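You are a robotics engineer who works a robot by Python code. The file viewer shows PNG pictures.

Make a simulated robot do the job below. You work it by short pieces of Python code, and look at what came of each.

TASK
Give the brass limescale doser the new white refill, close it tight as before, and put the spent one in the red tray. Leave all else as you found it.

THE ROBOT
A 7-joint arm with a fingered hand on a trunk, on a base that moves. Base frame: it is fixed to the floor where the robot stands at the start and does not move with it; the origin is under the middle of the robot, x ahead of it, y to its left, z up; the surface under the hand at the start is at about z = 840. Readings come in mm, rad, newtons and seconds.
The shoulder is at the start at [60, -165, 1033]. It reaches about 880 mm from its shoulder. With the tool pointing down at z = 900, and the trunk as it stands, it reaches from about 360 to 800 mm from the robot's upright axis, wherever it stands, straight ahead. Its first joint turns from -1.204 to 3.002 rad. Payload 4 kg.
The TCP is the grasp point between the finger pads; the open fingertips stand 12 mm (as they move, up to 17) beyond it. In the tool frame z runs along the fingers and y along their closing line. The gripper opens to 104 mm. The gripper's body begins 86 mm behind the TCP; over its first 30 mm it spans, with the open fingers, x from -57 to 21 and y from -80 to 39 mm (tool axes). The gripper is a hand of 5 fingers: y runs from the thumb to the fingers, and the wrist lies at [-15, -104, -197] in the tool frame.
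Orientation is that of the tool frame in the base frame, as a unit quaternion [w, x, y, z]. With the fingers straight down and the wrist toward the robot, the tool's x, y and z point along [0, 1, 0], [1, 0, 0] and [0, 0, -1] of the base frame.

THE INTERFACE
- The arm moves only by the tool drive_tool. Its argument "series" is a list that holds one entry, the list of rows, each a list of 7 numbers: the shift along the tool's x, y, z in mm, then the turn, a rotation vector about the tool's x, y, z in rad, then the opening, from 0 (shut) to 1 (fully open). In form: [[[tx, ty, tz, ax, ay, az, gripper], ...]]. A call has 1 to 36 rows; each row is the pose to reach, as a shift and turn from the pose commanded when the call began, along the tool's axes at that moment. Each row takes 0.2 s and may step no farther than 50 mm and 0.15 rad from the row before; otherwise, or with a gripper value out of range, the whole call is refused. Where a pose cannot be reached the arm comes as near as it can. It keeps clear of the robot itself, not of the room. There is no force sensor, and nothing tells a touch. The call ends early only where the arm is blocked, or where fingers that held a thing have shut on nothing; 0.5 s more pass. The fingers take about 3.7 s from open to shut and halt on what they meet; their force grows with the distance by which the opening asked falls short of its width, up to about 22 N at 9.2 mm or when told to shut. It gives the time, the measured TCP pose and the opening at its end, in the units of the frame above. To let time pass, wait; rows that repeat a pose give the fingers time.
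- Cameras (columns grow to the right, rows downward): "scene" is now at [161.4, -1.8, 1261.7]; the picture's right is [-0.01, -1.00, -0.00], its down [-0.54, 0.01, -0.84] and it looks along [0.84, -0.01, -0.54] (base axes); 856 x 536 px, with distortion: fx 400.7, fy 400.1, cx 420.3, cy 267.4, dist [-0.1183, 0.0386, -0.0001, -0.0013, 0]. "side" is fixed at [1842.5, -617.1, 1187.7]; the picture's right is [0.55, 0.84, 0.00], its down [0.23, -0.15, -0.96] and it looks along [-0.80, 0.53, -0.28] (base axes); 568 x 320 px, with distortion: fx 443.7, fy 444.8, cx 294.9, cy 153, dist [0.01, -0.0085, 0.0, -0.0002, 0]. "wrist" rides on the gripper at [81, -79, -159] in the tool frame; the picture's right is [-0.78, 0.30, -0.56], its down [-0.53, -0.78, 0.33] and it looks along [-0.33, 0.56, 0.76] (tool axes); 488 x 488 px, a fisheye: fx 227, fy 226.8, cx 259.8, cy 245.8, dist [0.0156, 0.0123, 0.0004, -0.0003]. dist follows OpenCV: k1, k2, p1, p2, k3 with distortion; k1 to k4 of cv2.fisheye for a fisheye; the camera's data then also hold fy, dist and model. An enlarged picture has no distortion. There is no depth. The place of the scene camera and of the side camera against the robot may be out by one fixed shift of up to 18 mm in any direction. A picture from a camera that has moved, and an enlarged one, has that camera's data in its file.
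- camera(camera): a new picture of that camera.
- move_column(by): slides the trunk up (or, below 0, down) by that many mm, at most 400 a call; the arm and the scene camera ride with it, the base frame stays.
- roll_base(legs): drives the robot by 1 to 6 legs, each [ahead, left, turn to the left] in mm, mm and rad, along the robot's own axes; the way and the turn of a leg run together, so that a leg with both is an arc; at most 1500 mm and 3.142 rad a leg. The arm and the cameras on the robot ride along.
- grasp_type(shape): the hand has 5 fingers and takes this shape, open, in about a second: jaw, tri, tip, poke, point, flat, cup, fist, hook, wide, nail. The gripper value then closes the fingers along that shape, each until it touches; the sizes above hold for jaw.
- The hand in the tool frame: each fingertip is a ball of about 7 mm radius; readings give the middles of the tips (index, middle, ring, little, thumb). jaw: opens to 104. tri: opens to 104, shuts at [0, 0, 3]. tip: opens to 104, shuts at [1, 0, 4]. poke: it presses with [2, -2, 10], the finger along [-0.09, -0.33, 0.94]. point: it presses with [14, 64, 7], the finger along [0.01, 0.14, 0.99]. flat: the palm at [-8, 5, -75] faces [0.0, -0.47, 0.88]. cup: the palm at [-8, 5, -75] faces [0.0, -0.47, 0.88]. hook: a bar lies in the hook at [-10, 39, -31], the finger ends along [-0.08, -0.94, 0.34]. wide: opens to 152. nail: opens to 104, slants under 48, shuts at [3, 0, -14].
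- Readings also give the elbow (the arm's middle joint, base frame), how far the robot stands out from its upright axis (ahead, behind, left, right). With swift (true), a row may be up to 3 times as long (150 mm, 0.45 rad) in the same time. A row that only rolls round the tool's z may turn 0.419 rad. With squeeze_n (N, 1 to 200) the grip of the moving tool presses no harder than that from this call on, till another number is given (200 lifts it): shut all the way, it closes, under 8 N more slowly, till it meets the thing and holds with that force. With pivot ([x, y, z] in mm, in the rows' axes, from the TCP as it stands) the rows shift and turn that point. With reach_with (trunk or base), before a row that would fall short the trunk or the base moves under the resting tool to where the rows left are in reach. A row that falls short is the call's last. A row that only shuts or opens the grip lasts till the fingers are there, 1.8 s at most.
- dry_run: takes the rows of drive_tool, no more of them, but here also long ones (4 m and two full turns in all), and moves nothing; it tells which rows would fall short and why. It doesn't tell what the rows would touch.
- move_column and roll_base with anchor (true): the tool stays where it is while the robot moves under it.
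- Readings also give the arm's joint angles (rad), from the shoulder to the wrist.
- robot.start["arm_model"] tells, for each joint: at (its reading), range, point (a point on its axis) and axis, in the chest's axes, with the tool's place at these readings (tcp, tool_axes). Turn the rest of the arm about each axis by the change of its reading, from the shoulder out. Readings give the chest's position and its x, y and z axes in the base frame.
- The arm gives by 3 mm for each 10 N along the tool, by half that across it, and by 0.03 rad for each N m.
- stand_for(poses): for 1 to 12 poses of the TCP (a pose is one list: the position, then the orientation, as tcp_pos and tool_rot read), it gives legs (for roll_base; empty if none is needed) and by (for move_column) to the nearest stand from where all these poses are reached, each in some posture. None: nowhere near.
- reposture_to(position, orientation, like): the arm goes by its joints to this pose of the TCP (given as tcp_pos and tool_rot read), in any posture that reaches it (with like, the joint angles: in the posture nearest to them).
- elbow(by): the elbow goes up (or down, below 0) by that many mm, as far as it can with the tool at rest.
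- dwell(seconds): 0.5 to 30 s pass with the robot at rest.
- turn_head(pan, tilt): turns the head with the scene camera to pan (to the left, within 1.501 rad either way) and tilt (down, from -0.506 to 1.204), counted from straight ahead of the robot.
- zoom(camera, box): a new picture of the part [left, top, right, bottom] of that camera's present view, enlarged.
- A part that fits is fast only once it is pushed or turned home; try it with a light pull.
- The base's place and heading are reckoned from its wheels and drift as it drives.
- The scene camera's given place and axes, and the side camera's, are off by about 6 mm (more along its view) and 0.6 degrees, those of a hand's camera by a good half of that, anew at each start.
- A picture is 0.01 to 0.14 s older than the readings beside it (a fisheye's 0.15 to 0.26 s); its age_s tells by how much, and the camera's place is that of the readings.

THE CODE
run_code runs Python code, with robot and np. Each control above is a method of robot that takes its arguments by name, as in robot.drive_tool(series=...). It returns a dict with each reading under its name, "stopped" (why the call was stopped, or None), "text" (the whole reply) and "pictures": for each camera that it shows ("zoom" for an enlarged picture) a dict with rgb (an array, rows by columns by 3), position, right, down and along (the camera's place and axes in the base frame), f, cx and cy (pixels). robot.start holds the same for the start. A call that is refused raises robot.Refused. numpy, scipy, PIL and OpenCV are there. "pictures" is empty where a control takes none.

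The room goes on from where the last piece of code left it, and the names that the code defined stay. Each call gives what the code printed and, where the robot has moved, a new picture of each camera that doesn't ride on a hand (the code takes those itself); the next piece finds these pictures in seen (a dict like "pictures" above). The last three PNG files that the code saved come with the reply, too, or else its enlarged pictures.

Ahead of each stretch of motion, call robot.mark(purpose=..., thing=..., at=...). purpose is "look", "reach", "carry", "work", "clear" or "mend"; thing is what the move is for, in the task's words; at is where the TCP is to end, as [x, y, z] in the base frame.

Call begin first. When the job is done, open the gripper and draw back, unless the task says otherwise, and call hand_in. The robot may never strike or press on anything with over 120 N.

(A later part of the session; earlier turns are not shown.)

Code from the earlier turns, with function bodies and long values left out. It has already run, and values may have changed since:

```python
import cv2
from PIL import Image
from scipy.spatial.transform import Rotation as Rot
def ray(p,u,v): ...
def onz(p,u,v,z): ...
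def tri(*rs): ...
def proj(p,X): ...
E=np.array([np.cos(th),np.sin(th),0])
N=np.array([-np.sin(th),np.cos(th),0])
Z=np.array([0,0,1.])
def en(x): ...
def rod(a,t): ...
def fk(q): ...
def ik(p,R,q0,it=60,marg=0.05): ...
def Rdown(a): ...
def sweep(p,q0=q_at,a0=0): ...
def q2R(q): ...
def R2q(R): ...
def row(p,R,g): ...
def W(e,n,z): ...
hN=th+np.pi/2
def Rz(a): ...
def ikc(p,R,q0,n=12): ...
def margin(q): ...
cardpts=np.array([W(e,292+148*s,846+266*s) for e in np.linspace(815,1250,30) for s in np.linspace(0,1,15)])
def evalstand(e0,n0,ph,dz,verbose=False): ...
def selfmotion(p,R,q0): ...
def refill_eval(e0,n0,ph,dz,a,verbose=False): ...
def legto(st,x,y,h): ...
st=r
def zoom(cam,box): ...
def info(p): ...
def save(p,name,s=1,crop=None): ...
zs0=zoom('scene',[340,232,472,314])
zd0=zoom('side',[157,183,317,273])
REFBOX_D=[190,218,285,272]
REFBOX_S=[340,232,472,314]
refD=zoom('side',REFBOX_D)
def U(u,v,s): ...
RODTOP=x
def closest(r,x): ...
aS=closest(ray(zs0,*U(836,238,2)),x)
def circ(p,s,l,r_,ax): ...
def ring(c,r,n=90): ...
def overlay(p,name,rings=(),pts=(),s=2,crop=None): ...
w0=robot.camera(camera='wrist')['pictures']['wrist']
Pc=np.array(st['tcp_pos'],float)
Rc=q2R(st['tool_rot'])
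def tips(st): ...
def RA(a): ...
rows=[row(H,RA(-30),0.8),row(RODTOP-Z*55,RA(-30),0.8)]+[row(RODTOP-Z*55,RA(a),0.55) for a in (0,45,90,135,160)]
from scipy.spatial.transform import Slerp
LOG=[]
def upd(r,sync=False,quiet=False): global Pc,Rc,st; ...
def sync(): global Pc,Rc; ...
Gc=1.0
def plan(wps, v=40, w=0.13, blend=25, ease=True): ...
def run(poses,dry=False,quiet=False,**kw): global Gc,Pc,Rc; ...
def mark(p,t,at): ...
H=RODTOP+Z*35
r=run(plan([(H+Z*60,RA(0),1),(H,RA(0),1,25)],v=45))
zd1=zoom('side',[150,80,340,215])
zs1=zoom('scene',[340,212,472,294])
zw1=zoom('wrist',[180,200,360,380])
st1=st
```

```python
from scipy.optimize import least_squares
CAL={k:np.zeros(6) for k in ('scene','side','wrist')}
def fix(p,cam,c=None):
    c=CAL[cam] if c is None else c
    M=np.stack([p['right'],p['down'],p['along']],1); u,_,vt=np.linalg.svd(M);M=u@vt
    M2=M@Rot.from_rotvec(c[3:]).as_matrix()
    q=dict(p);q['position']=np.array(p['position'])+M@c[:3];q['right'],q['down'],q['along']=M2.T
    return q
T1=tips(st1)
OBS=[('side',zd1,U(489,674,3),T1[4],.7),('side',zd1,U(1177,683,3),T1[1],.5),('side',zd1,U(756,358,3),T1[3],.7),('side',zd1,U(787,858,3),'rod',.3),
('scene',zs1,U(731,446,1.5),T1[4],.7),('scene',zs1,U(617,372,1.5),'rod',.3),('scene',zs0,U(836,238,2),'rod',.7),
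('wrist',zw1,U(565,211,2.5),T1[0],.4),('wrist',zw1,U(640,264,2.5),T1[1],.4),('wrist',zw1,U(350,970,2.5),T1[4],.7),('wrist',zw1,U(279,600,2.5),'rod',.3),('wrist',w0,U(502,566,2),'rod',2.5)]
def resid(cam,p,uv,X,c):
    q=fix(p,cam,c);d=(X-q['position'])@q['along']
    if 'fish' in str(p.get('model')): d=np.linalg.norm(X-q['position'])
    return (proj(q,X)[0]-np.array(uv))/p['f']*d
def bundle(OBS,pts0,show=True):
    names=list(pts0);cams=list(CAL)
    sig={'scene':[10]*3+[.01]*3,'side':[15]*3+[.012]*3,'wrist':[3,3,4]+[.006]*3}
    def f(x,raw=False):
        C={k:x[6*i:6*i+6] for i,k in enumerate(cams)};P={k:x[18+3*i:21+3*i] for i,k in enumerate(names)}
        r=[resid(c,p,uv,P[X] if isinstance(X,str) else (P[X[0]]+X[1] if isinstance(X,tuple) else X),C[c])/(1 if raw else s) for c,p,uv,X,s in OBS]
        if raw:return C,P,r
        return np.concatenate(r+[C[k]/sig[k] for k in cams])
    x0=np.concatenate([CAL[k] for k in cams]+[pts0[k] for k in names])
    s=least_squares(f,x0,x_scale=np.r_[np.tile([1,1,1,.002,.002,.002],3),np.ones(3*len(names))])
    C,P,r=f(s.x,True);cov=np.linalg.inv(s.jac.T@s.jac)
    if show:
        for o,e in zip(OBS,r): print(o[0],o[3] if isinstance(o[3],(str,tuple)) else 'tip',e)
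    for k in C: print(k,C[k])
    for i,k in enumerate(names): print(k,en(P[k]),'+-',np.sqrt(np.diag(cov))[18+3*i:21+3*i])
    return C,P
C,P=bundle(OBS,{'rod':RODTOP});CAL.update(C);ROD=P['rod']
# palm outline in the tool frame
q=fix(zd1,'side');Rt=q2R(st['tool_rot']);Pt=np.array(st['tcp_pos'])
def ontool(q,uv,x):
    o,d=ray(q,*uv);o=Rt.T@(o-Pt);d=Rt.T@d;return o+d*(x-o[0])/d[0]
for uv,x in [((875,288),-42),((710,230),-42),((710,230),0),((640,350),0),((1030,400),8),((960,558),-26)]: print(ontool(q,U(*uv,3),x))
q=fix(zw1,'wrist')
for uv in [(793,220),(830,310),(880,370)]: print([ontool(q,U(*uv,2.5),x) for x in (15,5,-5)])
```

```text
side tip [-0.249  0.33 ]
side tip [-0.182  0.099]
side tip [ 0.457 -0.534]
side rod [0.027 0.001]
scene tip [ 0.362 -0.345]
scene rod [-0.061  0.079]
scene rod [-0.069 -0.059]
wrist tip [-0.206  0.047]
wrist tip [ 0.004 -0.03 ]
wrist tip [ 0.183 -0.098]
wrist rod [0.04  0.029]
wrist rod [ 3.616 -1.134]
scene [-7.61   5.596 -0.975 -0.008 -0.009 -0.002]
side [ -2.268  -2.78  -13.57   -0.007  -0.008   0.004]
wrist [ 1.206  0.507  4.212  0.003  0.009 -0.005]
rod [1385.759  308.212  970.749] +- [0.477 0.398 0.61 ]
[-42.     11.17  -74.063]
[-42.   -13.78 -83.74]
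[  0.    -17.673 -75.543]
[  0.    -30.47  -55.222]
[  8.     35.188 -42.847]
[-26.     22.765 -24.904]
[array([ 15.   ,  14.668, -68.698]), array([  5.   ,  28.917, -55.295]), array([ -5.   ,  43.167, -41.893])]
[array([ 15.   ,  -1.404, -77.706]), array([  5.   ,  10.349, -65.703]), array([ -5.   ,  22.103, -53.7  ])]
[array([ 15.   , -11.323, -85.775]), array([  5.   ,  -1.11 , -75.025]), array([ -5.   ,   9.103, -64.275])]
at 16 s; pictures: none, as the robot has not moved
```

```python
qd=fix(zd0,'side')
for n,l,r_ in [('cuptop',(674,130),(999,115)),('cupsh',(659,170),(1017,155)),('knobtop',(762,211),(919,204)),('hole',(804,207),(876,204)),('flange',(705,311),(984,297)),('nuttop',(620,622),(1096,597)),('seat',(727,640),(993,622))]:
    print(n,circ(qd,3,l,r_,ROD))
G=[(8.8,19.3),(-2.2,9.3),(-14.3,16.7),(-54.6,29.2),(-73.3,29.2),(-58.6,16.3),(-126,23.3)]
overlay(qd,'o1.png',[(ROD+Z*h,r_) for h,r_ in G],s=3,crop=(500,30,1250,900))
overlay(fix(zs0,'scene'),'o2.png',[(ROD+Z*h,r_) for h,r_ in G],s=2,crop=(500,30,1250,1050))
def RT(a,b): return RA(a)@rod(np.array([0,1.,0]),np.radians(b))
print(RT(0,33).T@Z)
def chest(st): 
    return np.array(st['chest position']),np.array(st['chest axes']).T
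def armq(P,R,q,st_=None,show=True,tag=''):
    C,RB=chest(st_ or st);q,ok=ikc(RB.T@(P-C),RB.T@R,q);PW=fk(q)[2]@RB.T+C
    seg=np.vstack([np.linspace(PW[1],PW[3],8),np.linspace(PW[3],PW[5],12),PW[6],P+R@np.array([81,-79,-159])])
    cl=np.min(np.linalg.norm(seg[:,None]-cardpts[None],axis=2))
    if show:print(tag,ok,q,'m',round(margin(q),2),'cl',round(cl),'elb',en(PW[3]).round(),'wr',en(PW[5]).round())
    return q
q=np.array(st['joint angles'])
for a in (0,-30,-60,-90,-110,-90,-60,-30,0,30,60,90,110,130): q=armq(ROD-Z*62,RT(a,33),q,tag=a)
run([(ROD+Z*35,RT(-80,33),.75),(ROD-Z*62,RT(-80,33),.75)]+[(ROD-Z*62,RT(a,33),.55) for a in range(-60,131,10)],dry=True)
```

```text
cuptop (np.float64(8.9), np.float64(39.0), 0.01)
cupsh (np.float64(3.7), np.float64(43.1), 0.02)
knobtop (np.float64(-2.2), np.float64(19.0), 0.0)
hole (np.float64(-1.9), np.float64(8.7), 0.02)
flange (np.float64(-14.9), np.float64(33.9), 0.04)
nuttop (np.float64(-56.4), np.float64(59.0), 0.11)
seat (np.float64(-59.4), np.float64(33.0), 0.05)
[ 0.545  0.    -0.839]
0 True [ 0.917  0.863 -1.268  2.056  0.625 -0.863  1.5  ] m 0.46 cl 231 elb [1786.   49. 1073.] wr [1506.  204. 1066.]
-30 True [ 0.559  0.578 -0.943  2.158  0.128 -1.461  1.797] m 0.36 cl 204 elb [1712.   24.  969.] wr [1437.  158. 1066.]
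-60 True [ 0.192 -0.049 -0.598  2.057 -0.63  -1.705  1.586] m 0.3 cl 170 elb [1512.  -59.  883.] wr [1355.  152. 1066.]
-90 True [ 0.254 -0.284 -0.588  1.796 -1.017 -1.921  1.903] m 0.09 cl 132 elb [1434.  -43.  904.] wr [1281.  188. 1066.]
-110 False [ 0.274 -0.351 -0.513  1.648 -1.126 -1.957  2.155] m 0.05 cl 109 elb [1413.  -38.  913.] wr [1269.  216. 1045.]
-90 True [ 0.254 -0.285 -0.588  1.796 -1.017 -1.921  1.903] m 0.09 cl 132 elb [1433.  -43.  904.] wr [1281.  188. 1066.]
-60 True [ 0.186 -0.059 -0.59   2.057 -0.638 -1.698  1.576] m 0.31 cl 170 elb [1508.  -62.  882.] wr [1355.  152. 1066.]
-30 True [ 0.306  0.352 -0.634  2.158  0.001 -1.483  1.459] m 0.36 cl 204 elb [1646.  -29.  909.] wr [1438.  158. 1066.]
0 True [ 0.523  0.686 -0.766  2.056  0.631 -1.071  1.156] m 0.46 cl 231 elb [1745.    6.  983.] wr [1506.  204. 1066.]
30 True [ 0.737  0.737 -0.89   1.795  1.328 -0.949  0.391] m 0.72 cl 246 elb [1757.   44. 1026.] wr [1542.  278. 1066.]
60 True [ 0.918  0.595 -0.975  1.447  1.75  -1.244 -0.282] m 0.76 cl 247 elb [1717.   96. 1044.] wr [1536.  360. 1066.]
90 True [ 1.164  0.403 -1.253  1.064  2.01  -1.549 -0.8  ] m 0.46 cl 207 elb [1657.  155. 1091.] wr [1490.  428. 1066.]
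110 True [ 1.284  0.23  -1.45   0.812  2.099 -1.754 -1.131] m 0.25 cl 172 elb [1599.  182. 1119.] wr [1443.  457. 1066.]
130 True [ 1.347  0.046 -1.613  0.594  2.096 -1.941 -1.463] m 0.07 cl 132 elb [1537.  191. 1136.] wr [1389.  467. 1066.]
22 would fall short: row 1, 2 (row 1: joint 6, 7 at its end (1 is at the shoulder); short by 3.0 mm and 0.157 rad; another posture of the arm reaches the last pose; with reach_with the robot looks for a place from which the rows are in reach)
at 16 s; pictures: scene, side, o1.png, o2.png
```

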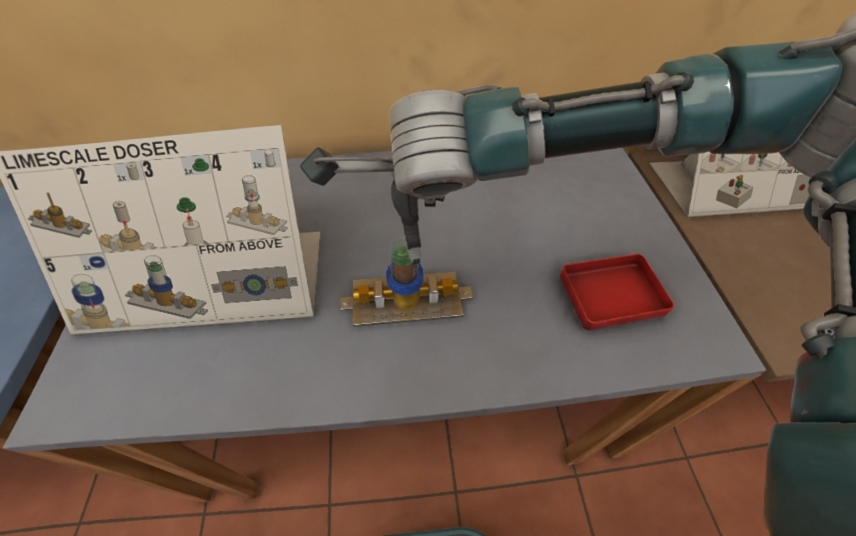

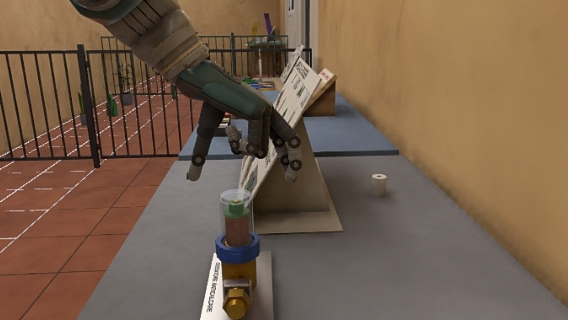

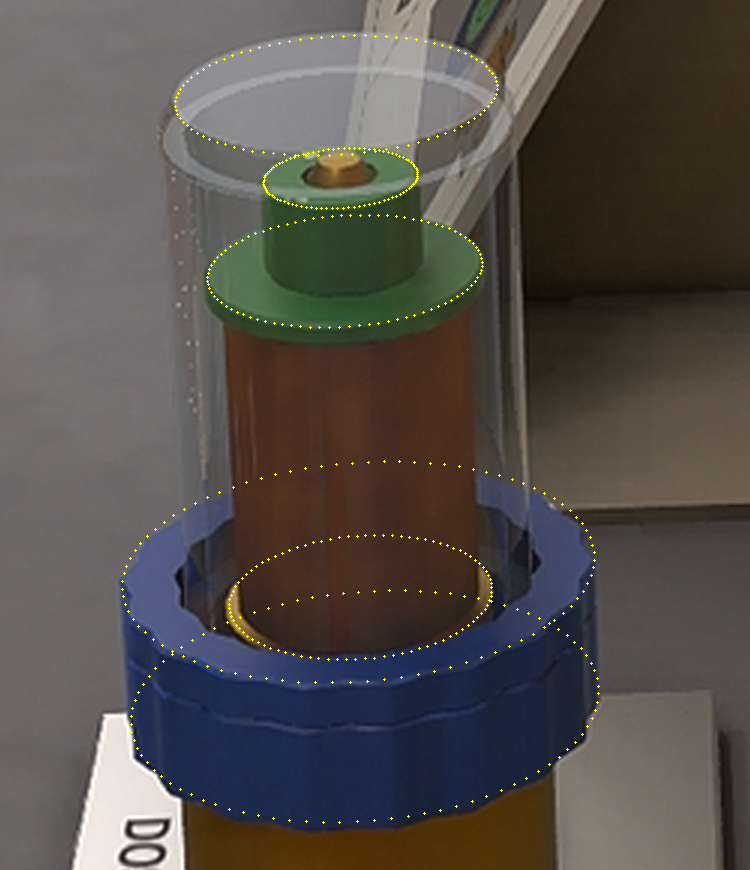

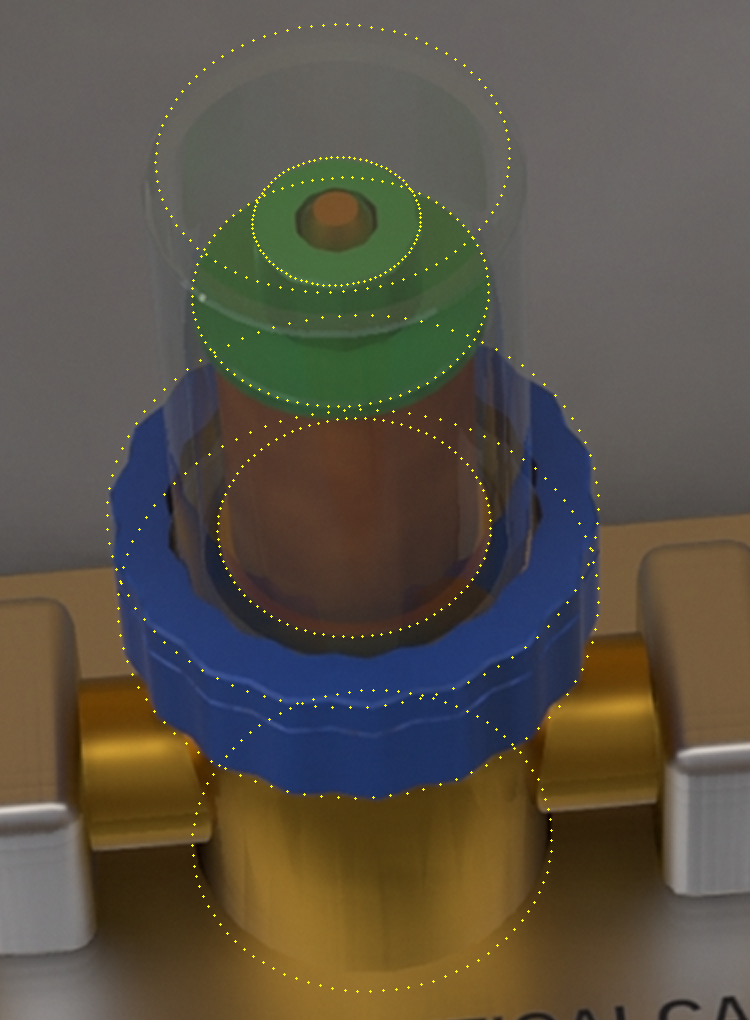

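```python
sync()
GN=np.array([-0.4,0.3,3.3]); BN=33
def nutpose(a,h,g,b=None,ax=None):
    R=RT(a,BN if b is None else b); return ((ROD if ax is None else ax)+Z*h-R@GN,R,g)
ps=plan([nutpose(-40,22,.8),nutpose(-50,-20,.8)+(25,),nutpose(-50,-63.5,.76)+(18,)])
if run(ps,dry=True):
    r=run(ps)
def look(sbox=REFBOX_S,dbox=[157,203,317,293],wbox=[200,190,380,370],rings=(),pts=None,sc=(2.2,1.4,2)):
    global zd,zs,zw
    pts=tips(st)[[0,1,4]] if pts is None else pts
    if dbox: zd=zoom('side',dbox);overlay(fix(zd,'side'),'o1.png',rings,pts,s=sc[0])
    if sbox: zs=zoom('scene',sbox);overlay(fix(zs,'scene'),'o2.png',rings,pts,s=sc[1])
    if wbox: zw=zoom('wrist',wbox);overlay(fix(zw,'wrist'),'o3.png',rings,pts,s=sc[2])
NR=[(ROD+Z*h,r_) for h,r_ in [(8.8,19.3),(-55.3,29.2),(-74,29.2)]]
look(rings=NR)
```

```text
13 every row is in reach

t 19.0 tcp [1385.917  304.139  910.9  ] err [-0.552 -2.76   0.666] rot err [0.003 0.005 0.004] w 79.1 stop None
  q [1.37, 0.524, -1.855, 2.129, 0.431, -1.66, 2.791] elb [1693.  153. 1148.] chest [1106.2, -839.3, 1212.9] 
  tips [[8.2, 46.6, 4.3], [-7.6, 47.5, 3.9], [-25.6, -6.8, -54.5], [-36.6, -8.1, -61.5], [-0.2, -48.3, 3.1]]
  extra {"joints allow a turn about the tool's z of": [0.698, -2.094]}
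at 19 s; pictures: scene, side, o1.png, o2.png, o3.png
```

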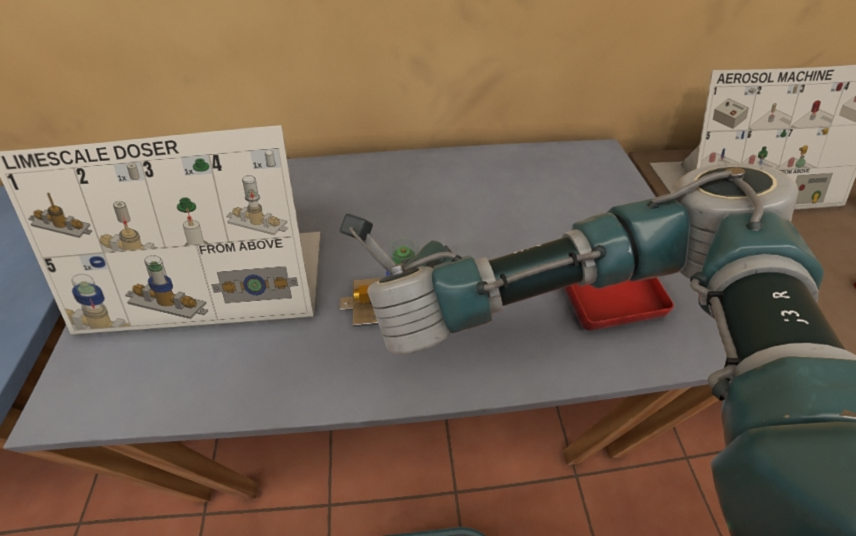

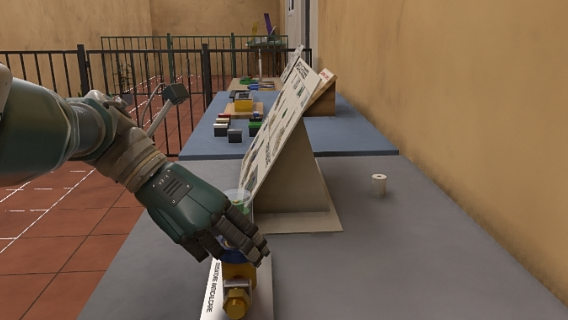

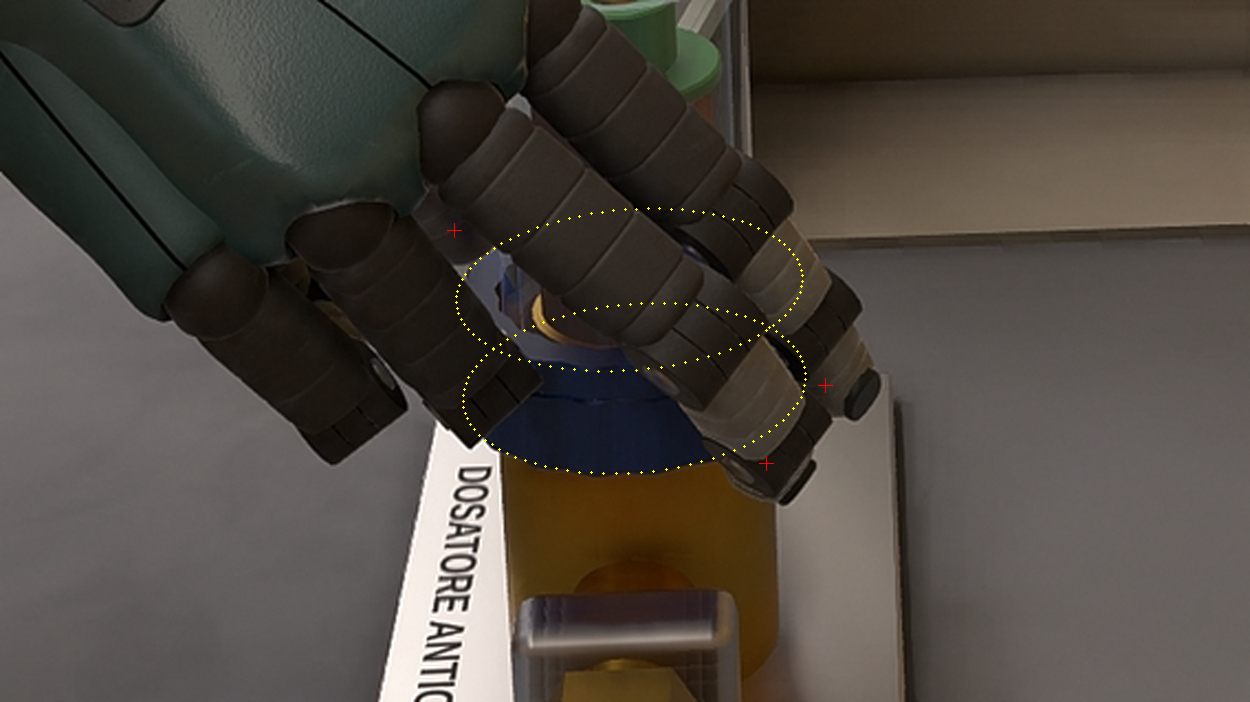

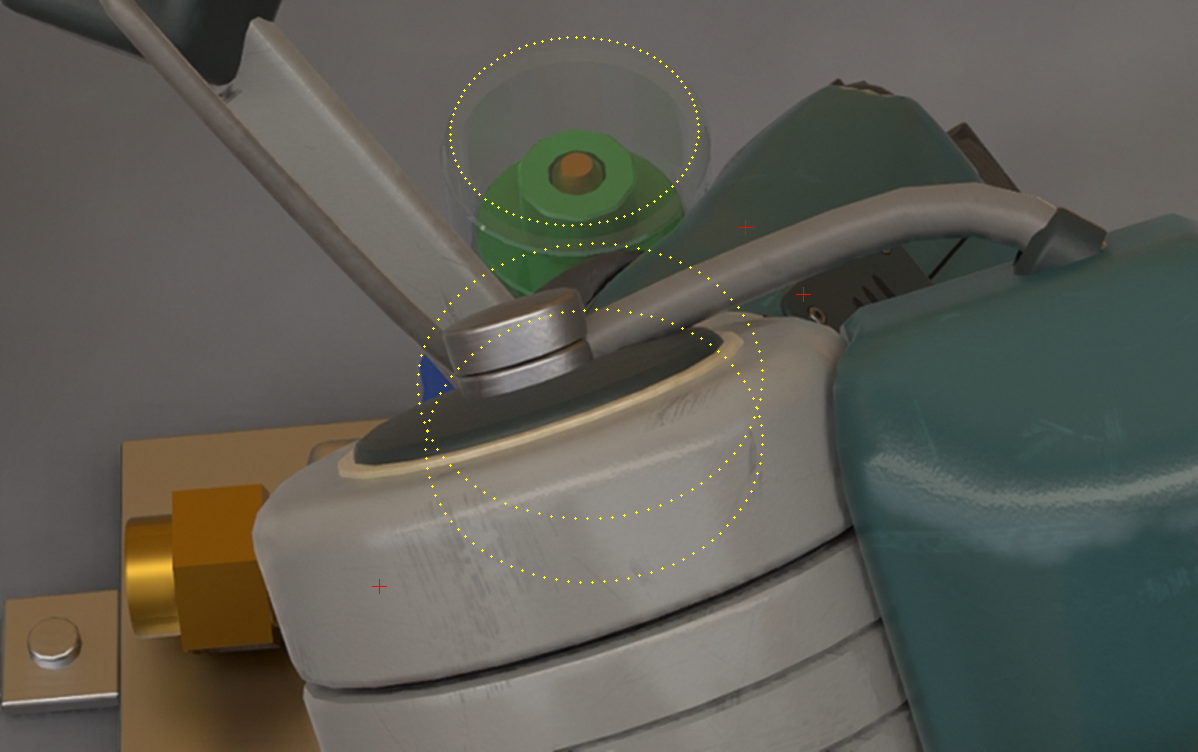

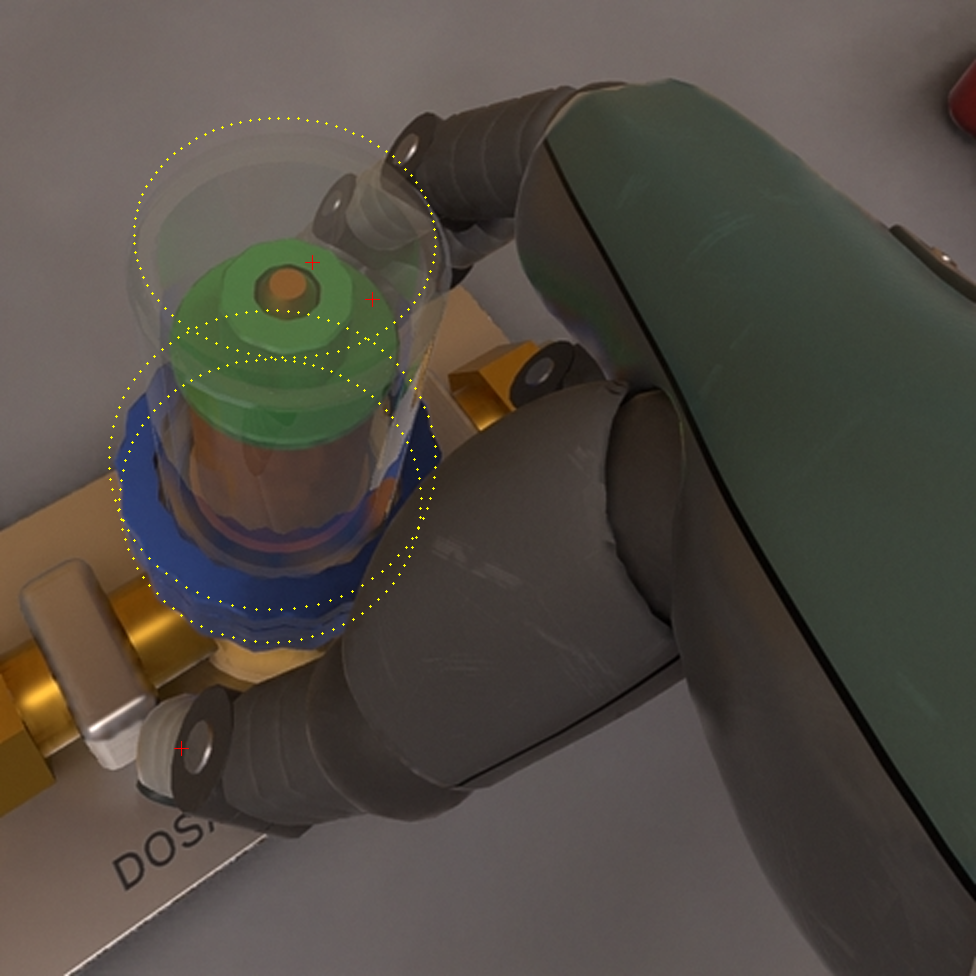

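```python
st2=st;T2=tips(st)
OBS+=[('wrist',zw,U(287,285,2),'rod',.7),('scene',zs,U(576,165,1.4),'rod',.7)]
OBS=[(c,p,uv,X,max(s,.7) if isinstance(X,str) and c!='side' else s) for c,p,uv,X,s in OBS]
C,P=bundle(OBS,{'rod':ROD});CAL.update(C);ROD=P['rod']
Pc=Pc-N*1.5+Z*.3
mark('work','blue ring nut',nutpose(-50,-63.5,0)[0])
r=run([nutpose(-50,-63.8,.62),nutpose(-50,-63.8,0.3),nutpose(-50,-63.8,0.3)])
look(rings=[(ROD+Z*h,r_) for h,r_ in [(8.8,19.3),(-55.3,29.2),(-74,29.2)]],sbox=None)
```

```text
side tip [0.079 0.217]
side tip [-0.094 -0.061]
side tip [ 0.469 -0.457]
side rod [-0.067  0.064]
scene tip [ 0.412 -0.613]
scene rod [-0.191  0.256]
scene rod [-0.197  0.114]
wrist tip [-0.111  0.255]
wrist tip [0.068 0.116]
wrist tip [ 0.506 -0.189]
wrist rod [-0.208  0.422]
wrist rod [ 3.302 -2.326]
wrist rod [-0.37  -1.218]
scene rod [-0.06   0.265]
scene [-7.406  4.414 -0.242 -0.01  -0.009 -0.003]
side [ -0.611  -4.057 -14.164  -0.01   -0.011   0.005]
wrist [ 1.087 -0.505  3.533 -0.001  0.009 -0.004]
rod [1385.508  307.76   970.302] +- [0.513 0.431 0.603]
t 20.7 tcp [1386.541  306.314  908.9  ] err [ 0.323 -0.134 -0.588] rot err [-0.     0.004  0.002] w 46.7 stop None
  q [1.37, 0.525, -1.857, 2.126, 0.428, -1.658, 2.789] elb [1695.  153. 1147.] chest [1106.8, -839.3, 1212.9] 
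  tips [[7.6, 32.4, 4.3], [-9.2, 32.3, 3.5], [-23.4, -7.4, -62.3], [-36.2, -8.0, -67.9], [-0.7, -33.6, 3.3]]
  extra {"joints allow a turn about the tool's z of": [0.698, -2.094]}
at 21 s; pictures: scene, side, o1.png, o3.png
```

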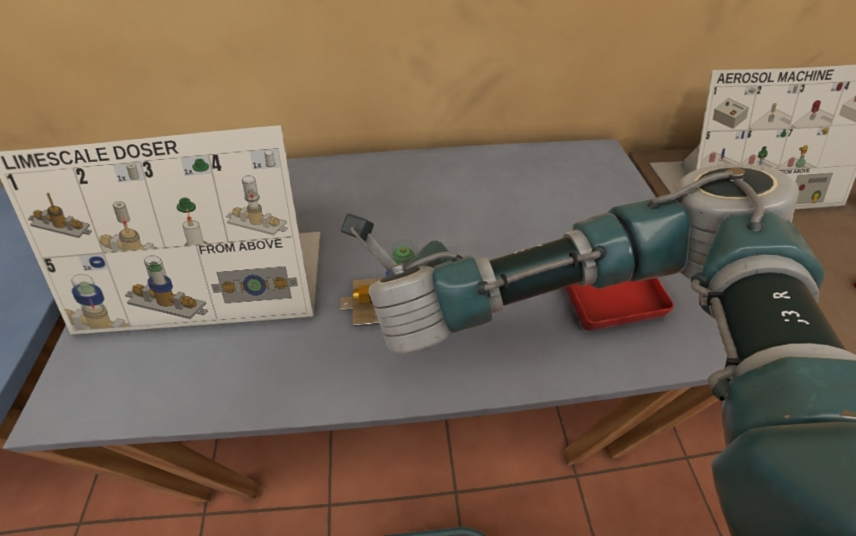

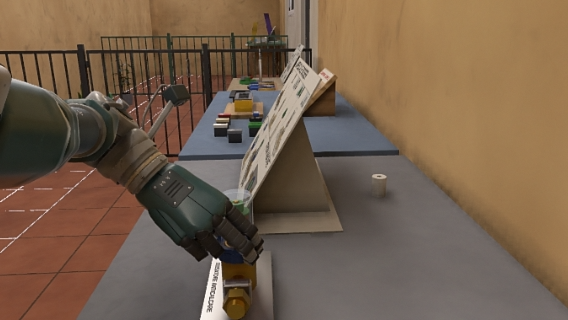

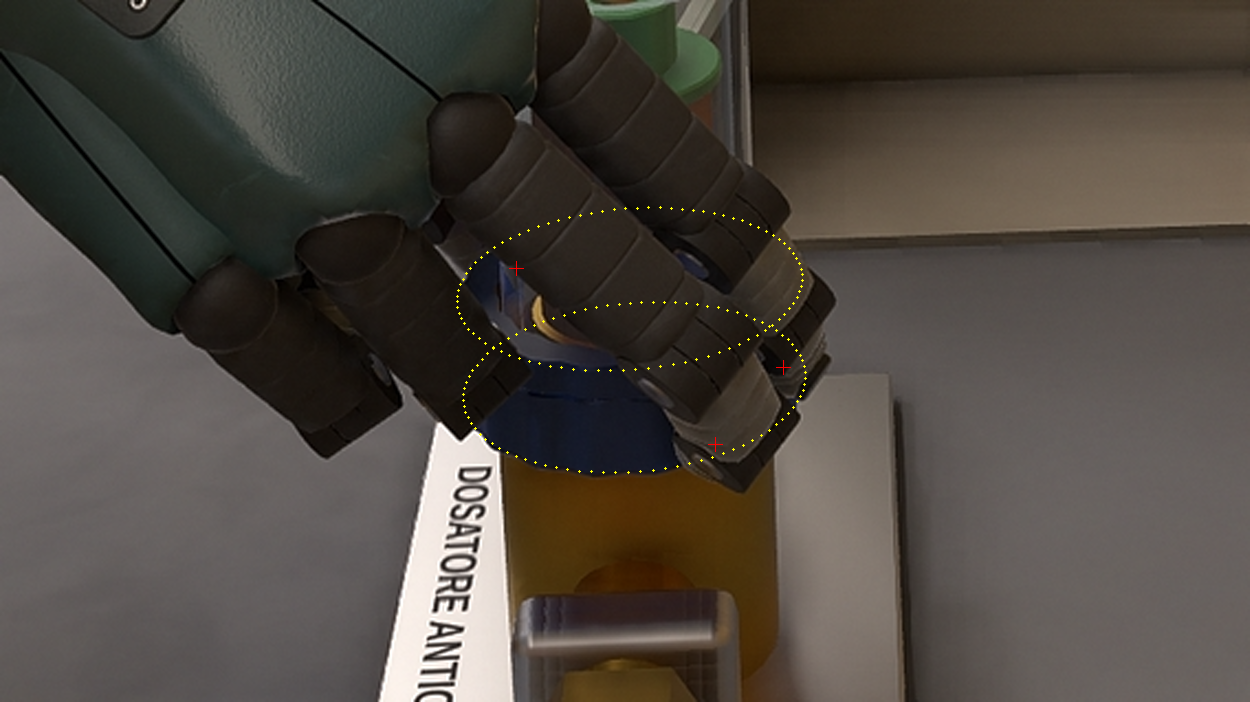

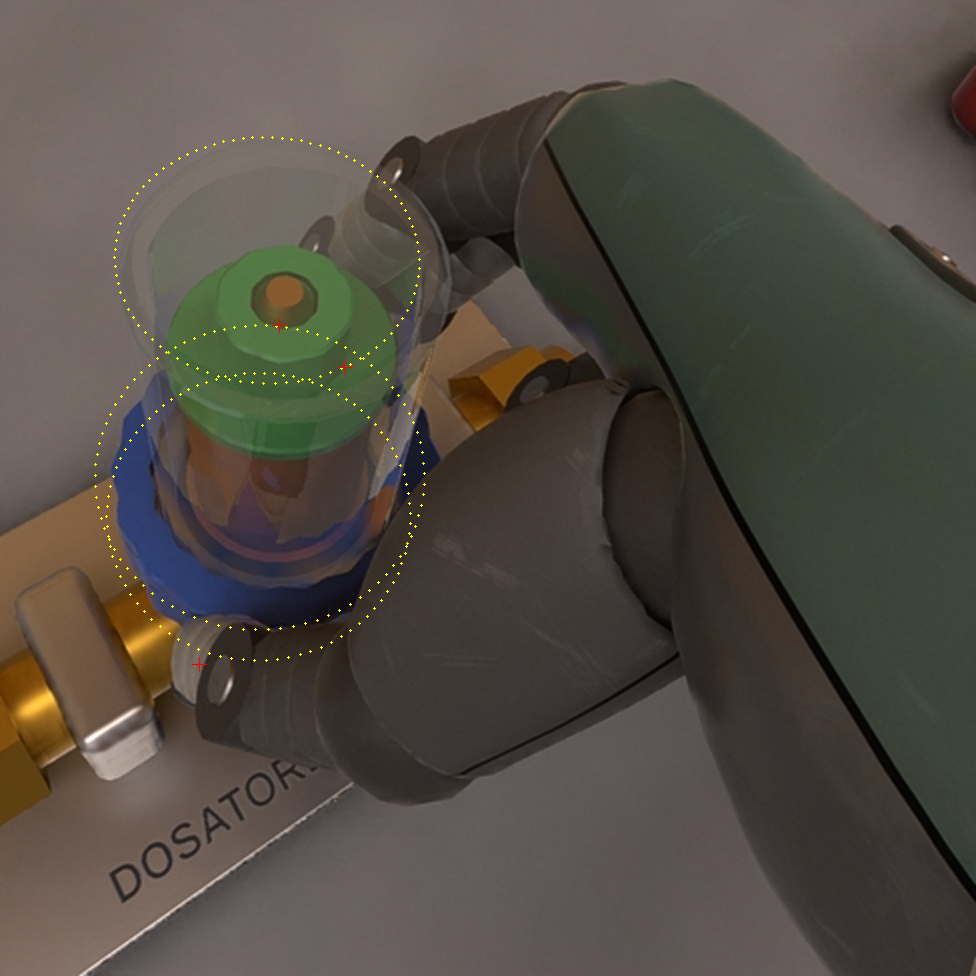

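```python
zw_g0=zw
def stroke(a0,a1,h0,h1,g,step=7.5,**k):
    n=int(np.ceil(abs(a1-a0)/step))+1
    s=np.ones(n);s[0]=s[-1]=.5;t=np.cumsum(s)/s.sum()
    return [nutpose(a0+(a1-a0)*x,h0+(h1-h0)*x,g,**k) for x in t]
ps=stroke(-50,118,-63.8,-62.8,0.3)
if run(ps,dry=True): r=run(ps)
NR=[(ROD+Z*h,r_) for h,r_ in [(8.8,19.3),(-55.3,29.2),(-74,29.2)]]
look(rings=NR)
```

```text
24 every row is in reach

t 25.9 tcp [1383.571  308.784  911.2  ] err [-1.515 -0.408  0.712] rot err [-0.003  0.     0.007] w 45.7 stop None
  q [1.527, 0.103, -2.135, 0.728, -0.476, 1.681, 1.712] elb [1559.  198. 1184.] chest [1105.4, -839.4, 1212.8] 
  tips [[7.5, 30.9, 4.5], [-8.9, 30.7, 4.1], [-25.3, -3.5, -66.1], [-36.8, -5.1, -71.1], [0.2, -34.1, 3.2]]
  extra {"joints allow a turn about the tool's z of": [1.222, -0.175]}
at 26 s; pictures: scene, side, o1.png, o2.png, o3.png
```

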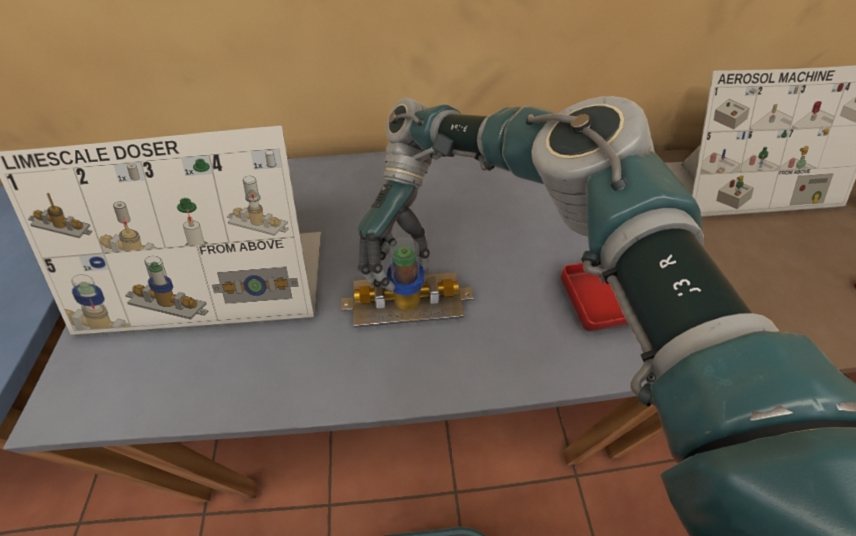

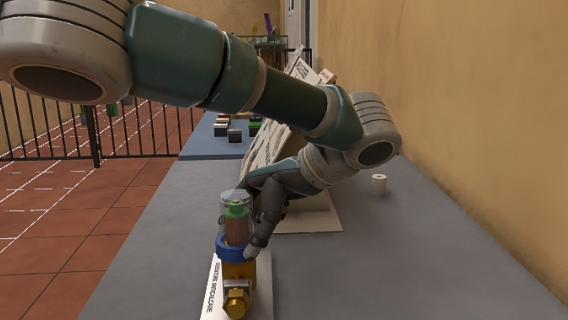

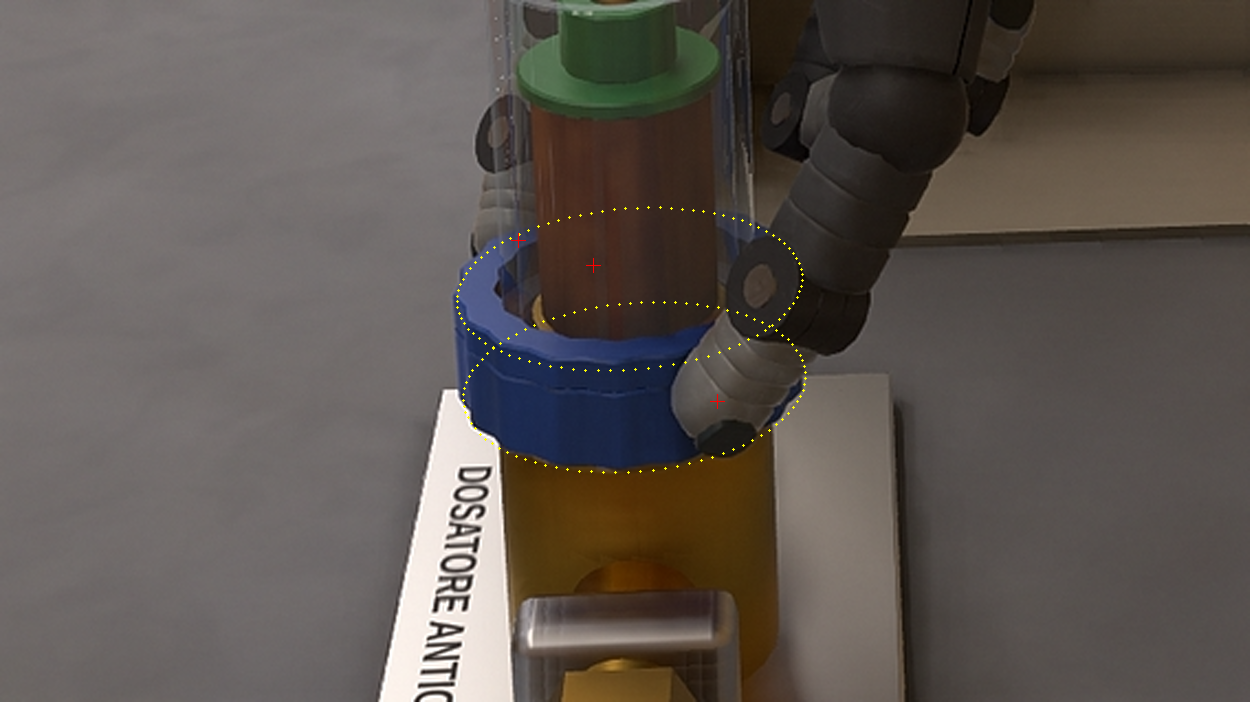

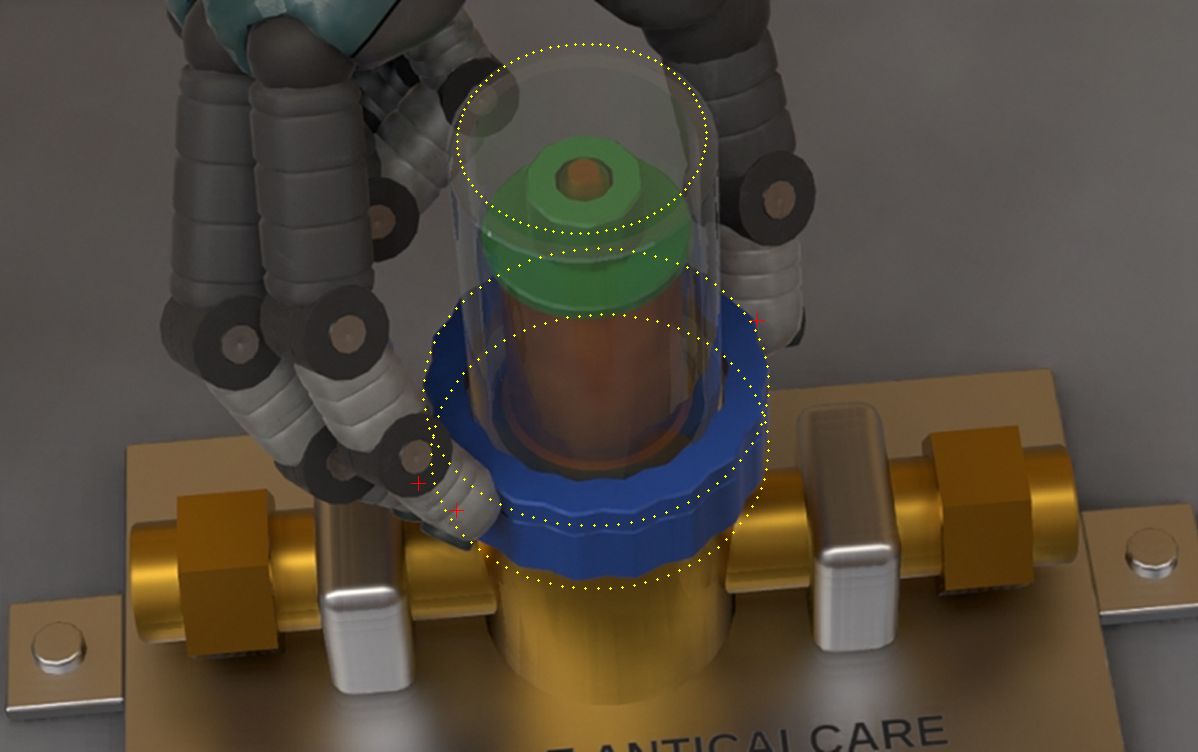

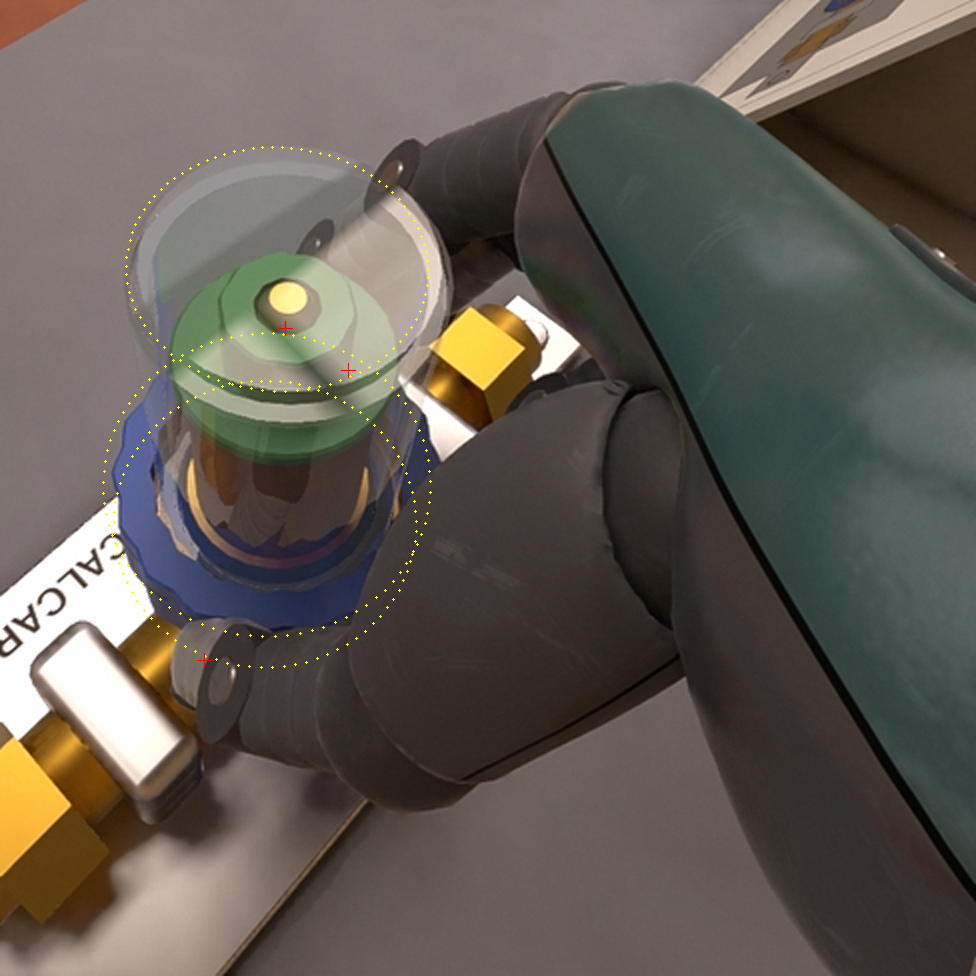

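```python
OBS+=[('wrist',zw,U(288,298,2),'rod',.8),('scene',zs,U(583,171,1.4),'rod',.7),('wrist',zw_g0,U(284,292,2),'rod',.8),('side',zd,U(719,399,2.2),tips(st)[4],.9)]
n1=zoom('side',REFBOX_D)
r=run([nutpose(118,-60.0,0.3)])
n2=zoom('side',REFBOX_D)
def cmp(ps,name='cmp.png',crop=(120,40,440,300),s=1.8):
    ims=[cv2.resize(p['rgb'][crop[1]:crop[3],crop[0]:crop[2]],None,fx=s,fy=s,interpolation=cv2.INTER_CUBIC) for p in ps]
    im=np.hstack(ims);im=(255*(im/255.)**0.65).astype(np.uint8)
    for y in range(0,im.shape[0],50): im[y,::4]=(255,255,0)
    Image.fromarray(im).save(name)
cmp([refD,n1,n2])
def bluemask(p):
    a=p['rgb'].astype(float);return (a[...,2]-a[...,0])/(a.sum(2)+10)
def nutbottom(p,cols):
    m=cv2.GaussianBlur(bluemask(p),(0,0),.8);out=[]
    for c in cols:
        ys=np.where(m[:,c]>0.0)[0]
        ys=ys[ys>150]
        y=ys[np.where(np.diff(np.r_[ys,999])>1)[0][0]] if len(ys) else 0
        big=np.where(m[:,c]>0.15)[0].max()
        y=big
        while y<m.shape[0]-2 and m[y+1,c]>-0.05:y+=1
        out.append(y+(m[y,c]+.05)/(m[y,c]-m[y+1,c]))
    return np.array(out)
cols=range(195,310)
b0=nutbottom(refD,cols);ppm=np.diff(proj(fix(refD,'side'),[ROD-Z*74+E*29,ROD-Z*75+E*29])[:,1])[0]
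print(ppm,[(b0-nutbottom(p,cols)).mean()/ppm for p in (n1,n2)])
```

```text
t 26.2 tcp [1383.668  308.609  911.6  ] err [-1.418 -0.583 -1.688] rot err [-0.003  0.001  0.009] w 45.7 stop None
  q [1.527, 0.103, -2.135, 0.731, -0.476, 1.681, 1.714] elb [1558.  200. 1190.] chest [1105.7, -839.1, 1212.8] 
  tips [[7.5, 30.9, 4.5], [-8.8, 32.1, 3.6], [-25.3, -3.5, -66.1], [-36.8, -5.1, -71.1], [0.5, -33.0, 3.5]]
  extra {"joints allow a turn about the tool's z of": [1.222, -0.175]}
4.086428049928145 [np.float64(1.3809824402448176), np.float64(1.3888945932888397)]
at 26 s; pictures: scene, side, cmp.png
```

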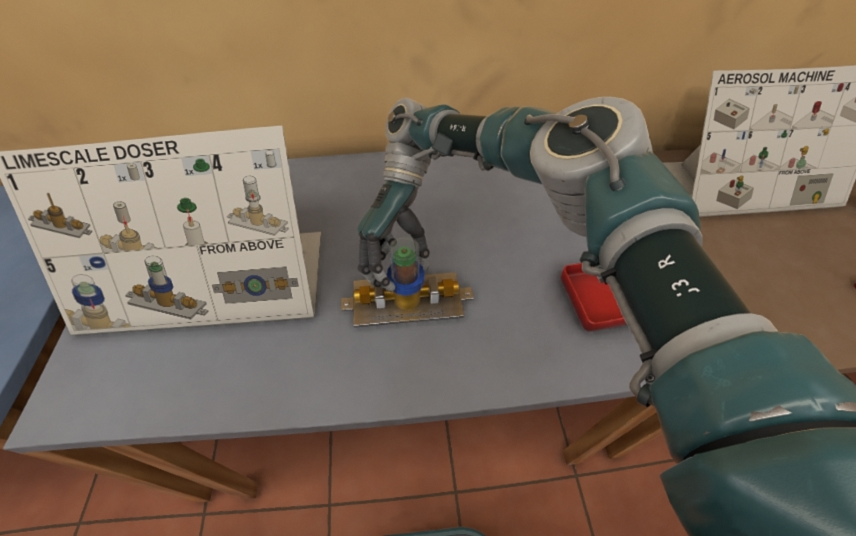

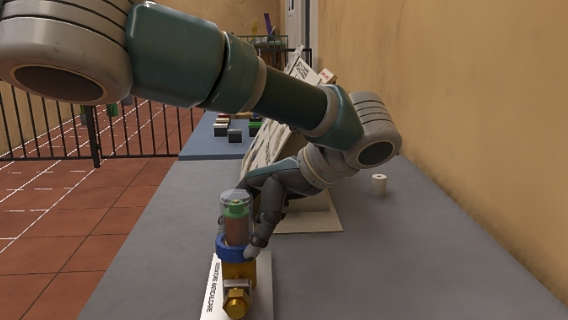

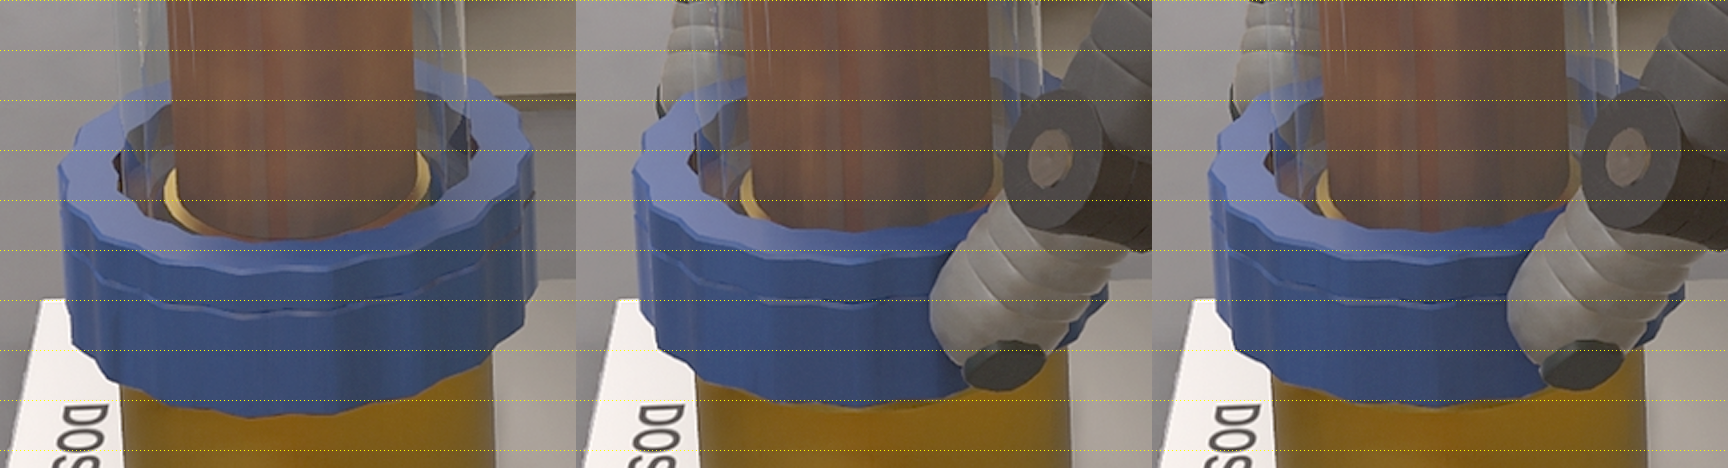

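```python
back=[nutpose(118,-62.4,0.70)]+stroke(118,-50,-62.4,-62.4,0.70,step=8.3)+[nutpose(-50,-62.4,0.3)]
back=[nutpose(118,-62.4,0.3)]+back
if run(back,dry=True):
    r=run(back)
    ps=stroke(-50,118,-62.4,-59.0,0.3,step=8.3)
    if not r['stopped'] and 42<r['width']<50 and run(ps,dry=True):
        r=run(ps)
n3=zoom('side',REFBOX_D)
print((b0-nutbottom(n3,cols)).mean()/ppm)
look(rings=NR,dbox=None)
cmp([refD,n2,n3])
```

```text
25 every row is in reach

t 33.5 tcp [1385.716  306.771  908.5  ] err [-0.502  0.324 -2.388] rot err [ 0.001 -0.001  0.003] w 46.5 stop None
  q [1.412, 0.506, -1.904, 2.122, 0.45, -1.644, 2.826] elb [1686.  162. 1157.] chest [1106.6, -839.7, 1212.9] 
  tips [[10.0, 31.9, 4.6], [-8.6, 32.8, 4.1], [-23.7, -6.6, -61.5], [-35.7, -8.1, -66.0], [-0.6, -32.6, 3.3]]
  extra {"joints allow a turn about the tool's z of": [0.698, -2.094]}
22 every row is in reach

t 38.2 tcp [1385.192  307.51   911.8  ] err [ 0.106 -1.682 -2.488] rot err [-0.004  0.003 -0.002] w 44.5 stop None
  q [1.532, 0.115, -2.126, 0.75, -0.48, 1.672, 1.726] elb [1560.  200. 1189.] chest [1106.6, -836.9, 1210.7] 
  tips [[8.0, 31.4, 3.4], [-8.6, 31.0, 4.5], [-24.6, -3.4, -65.6], [-36.5, -6.0, -70.2], [0.7, -33.2, 2.4]]
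  extra {"joints allow a turn about the tool's z of": [1.222, -0.175]}
2.741377041955423
at 38 s; pictures: scene, side, o2.png, o3.png, cmp.png
```

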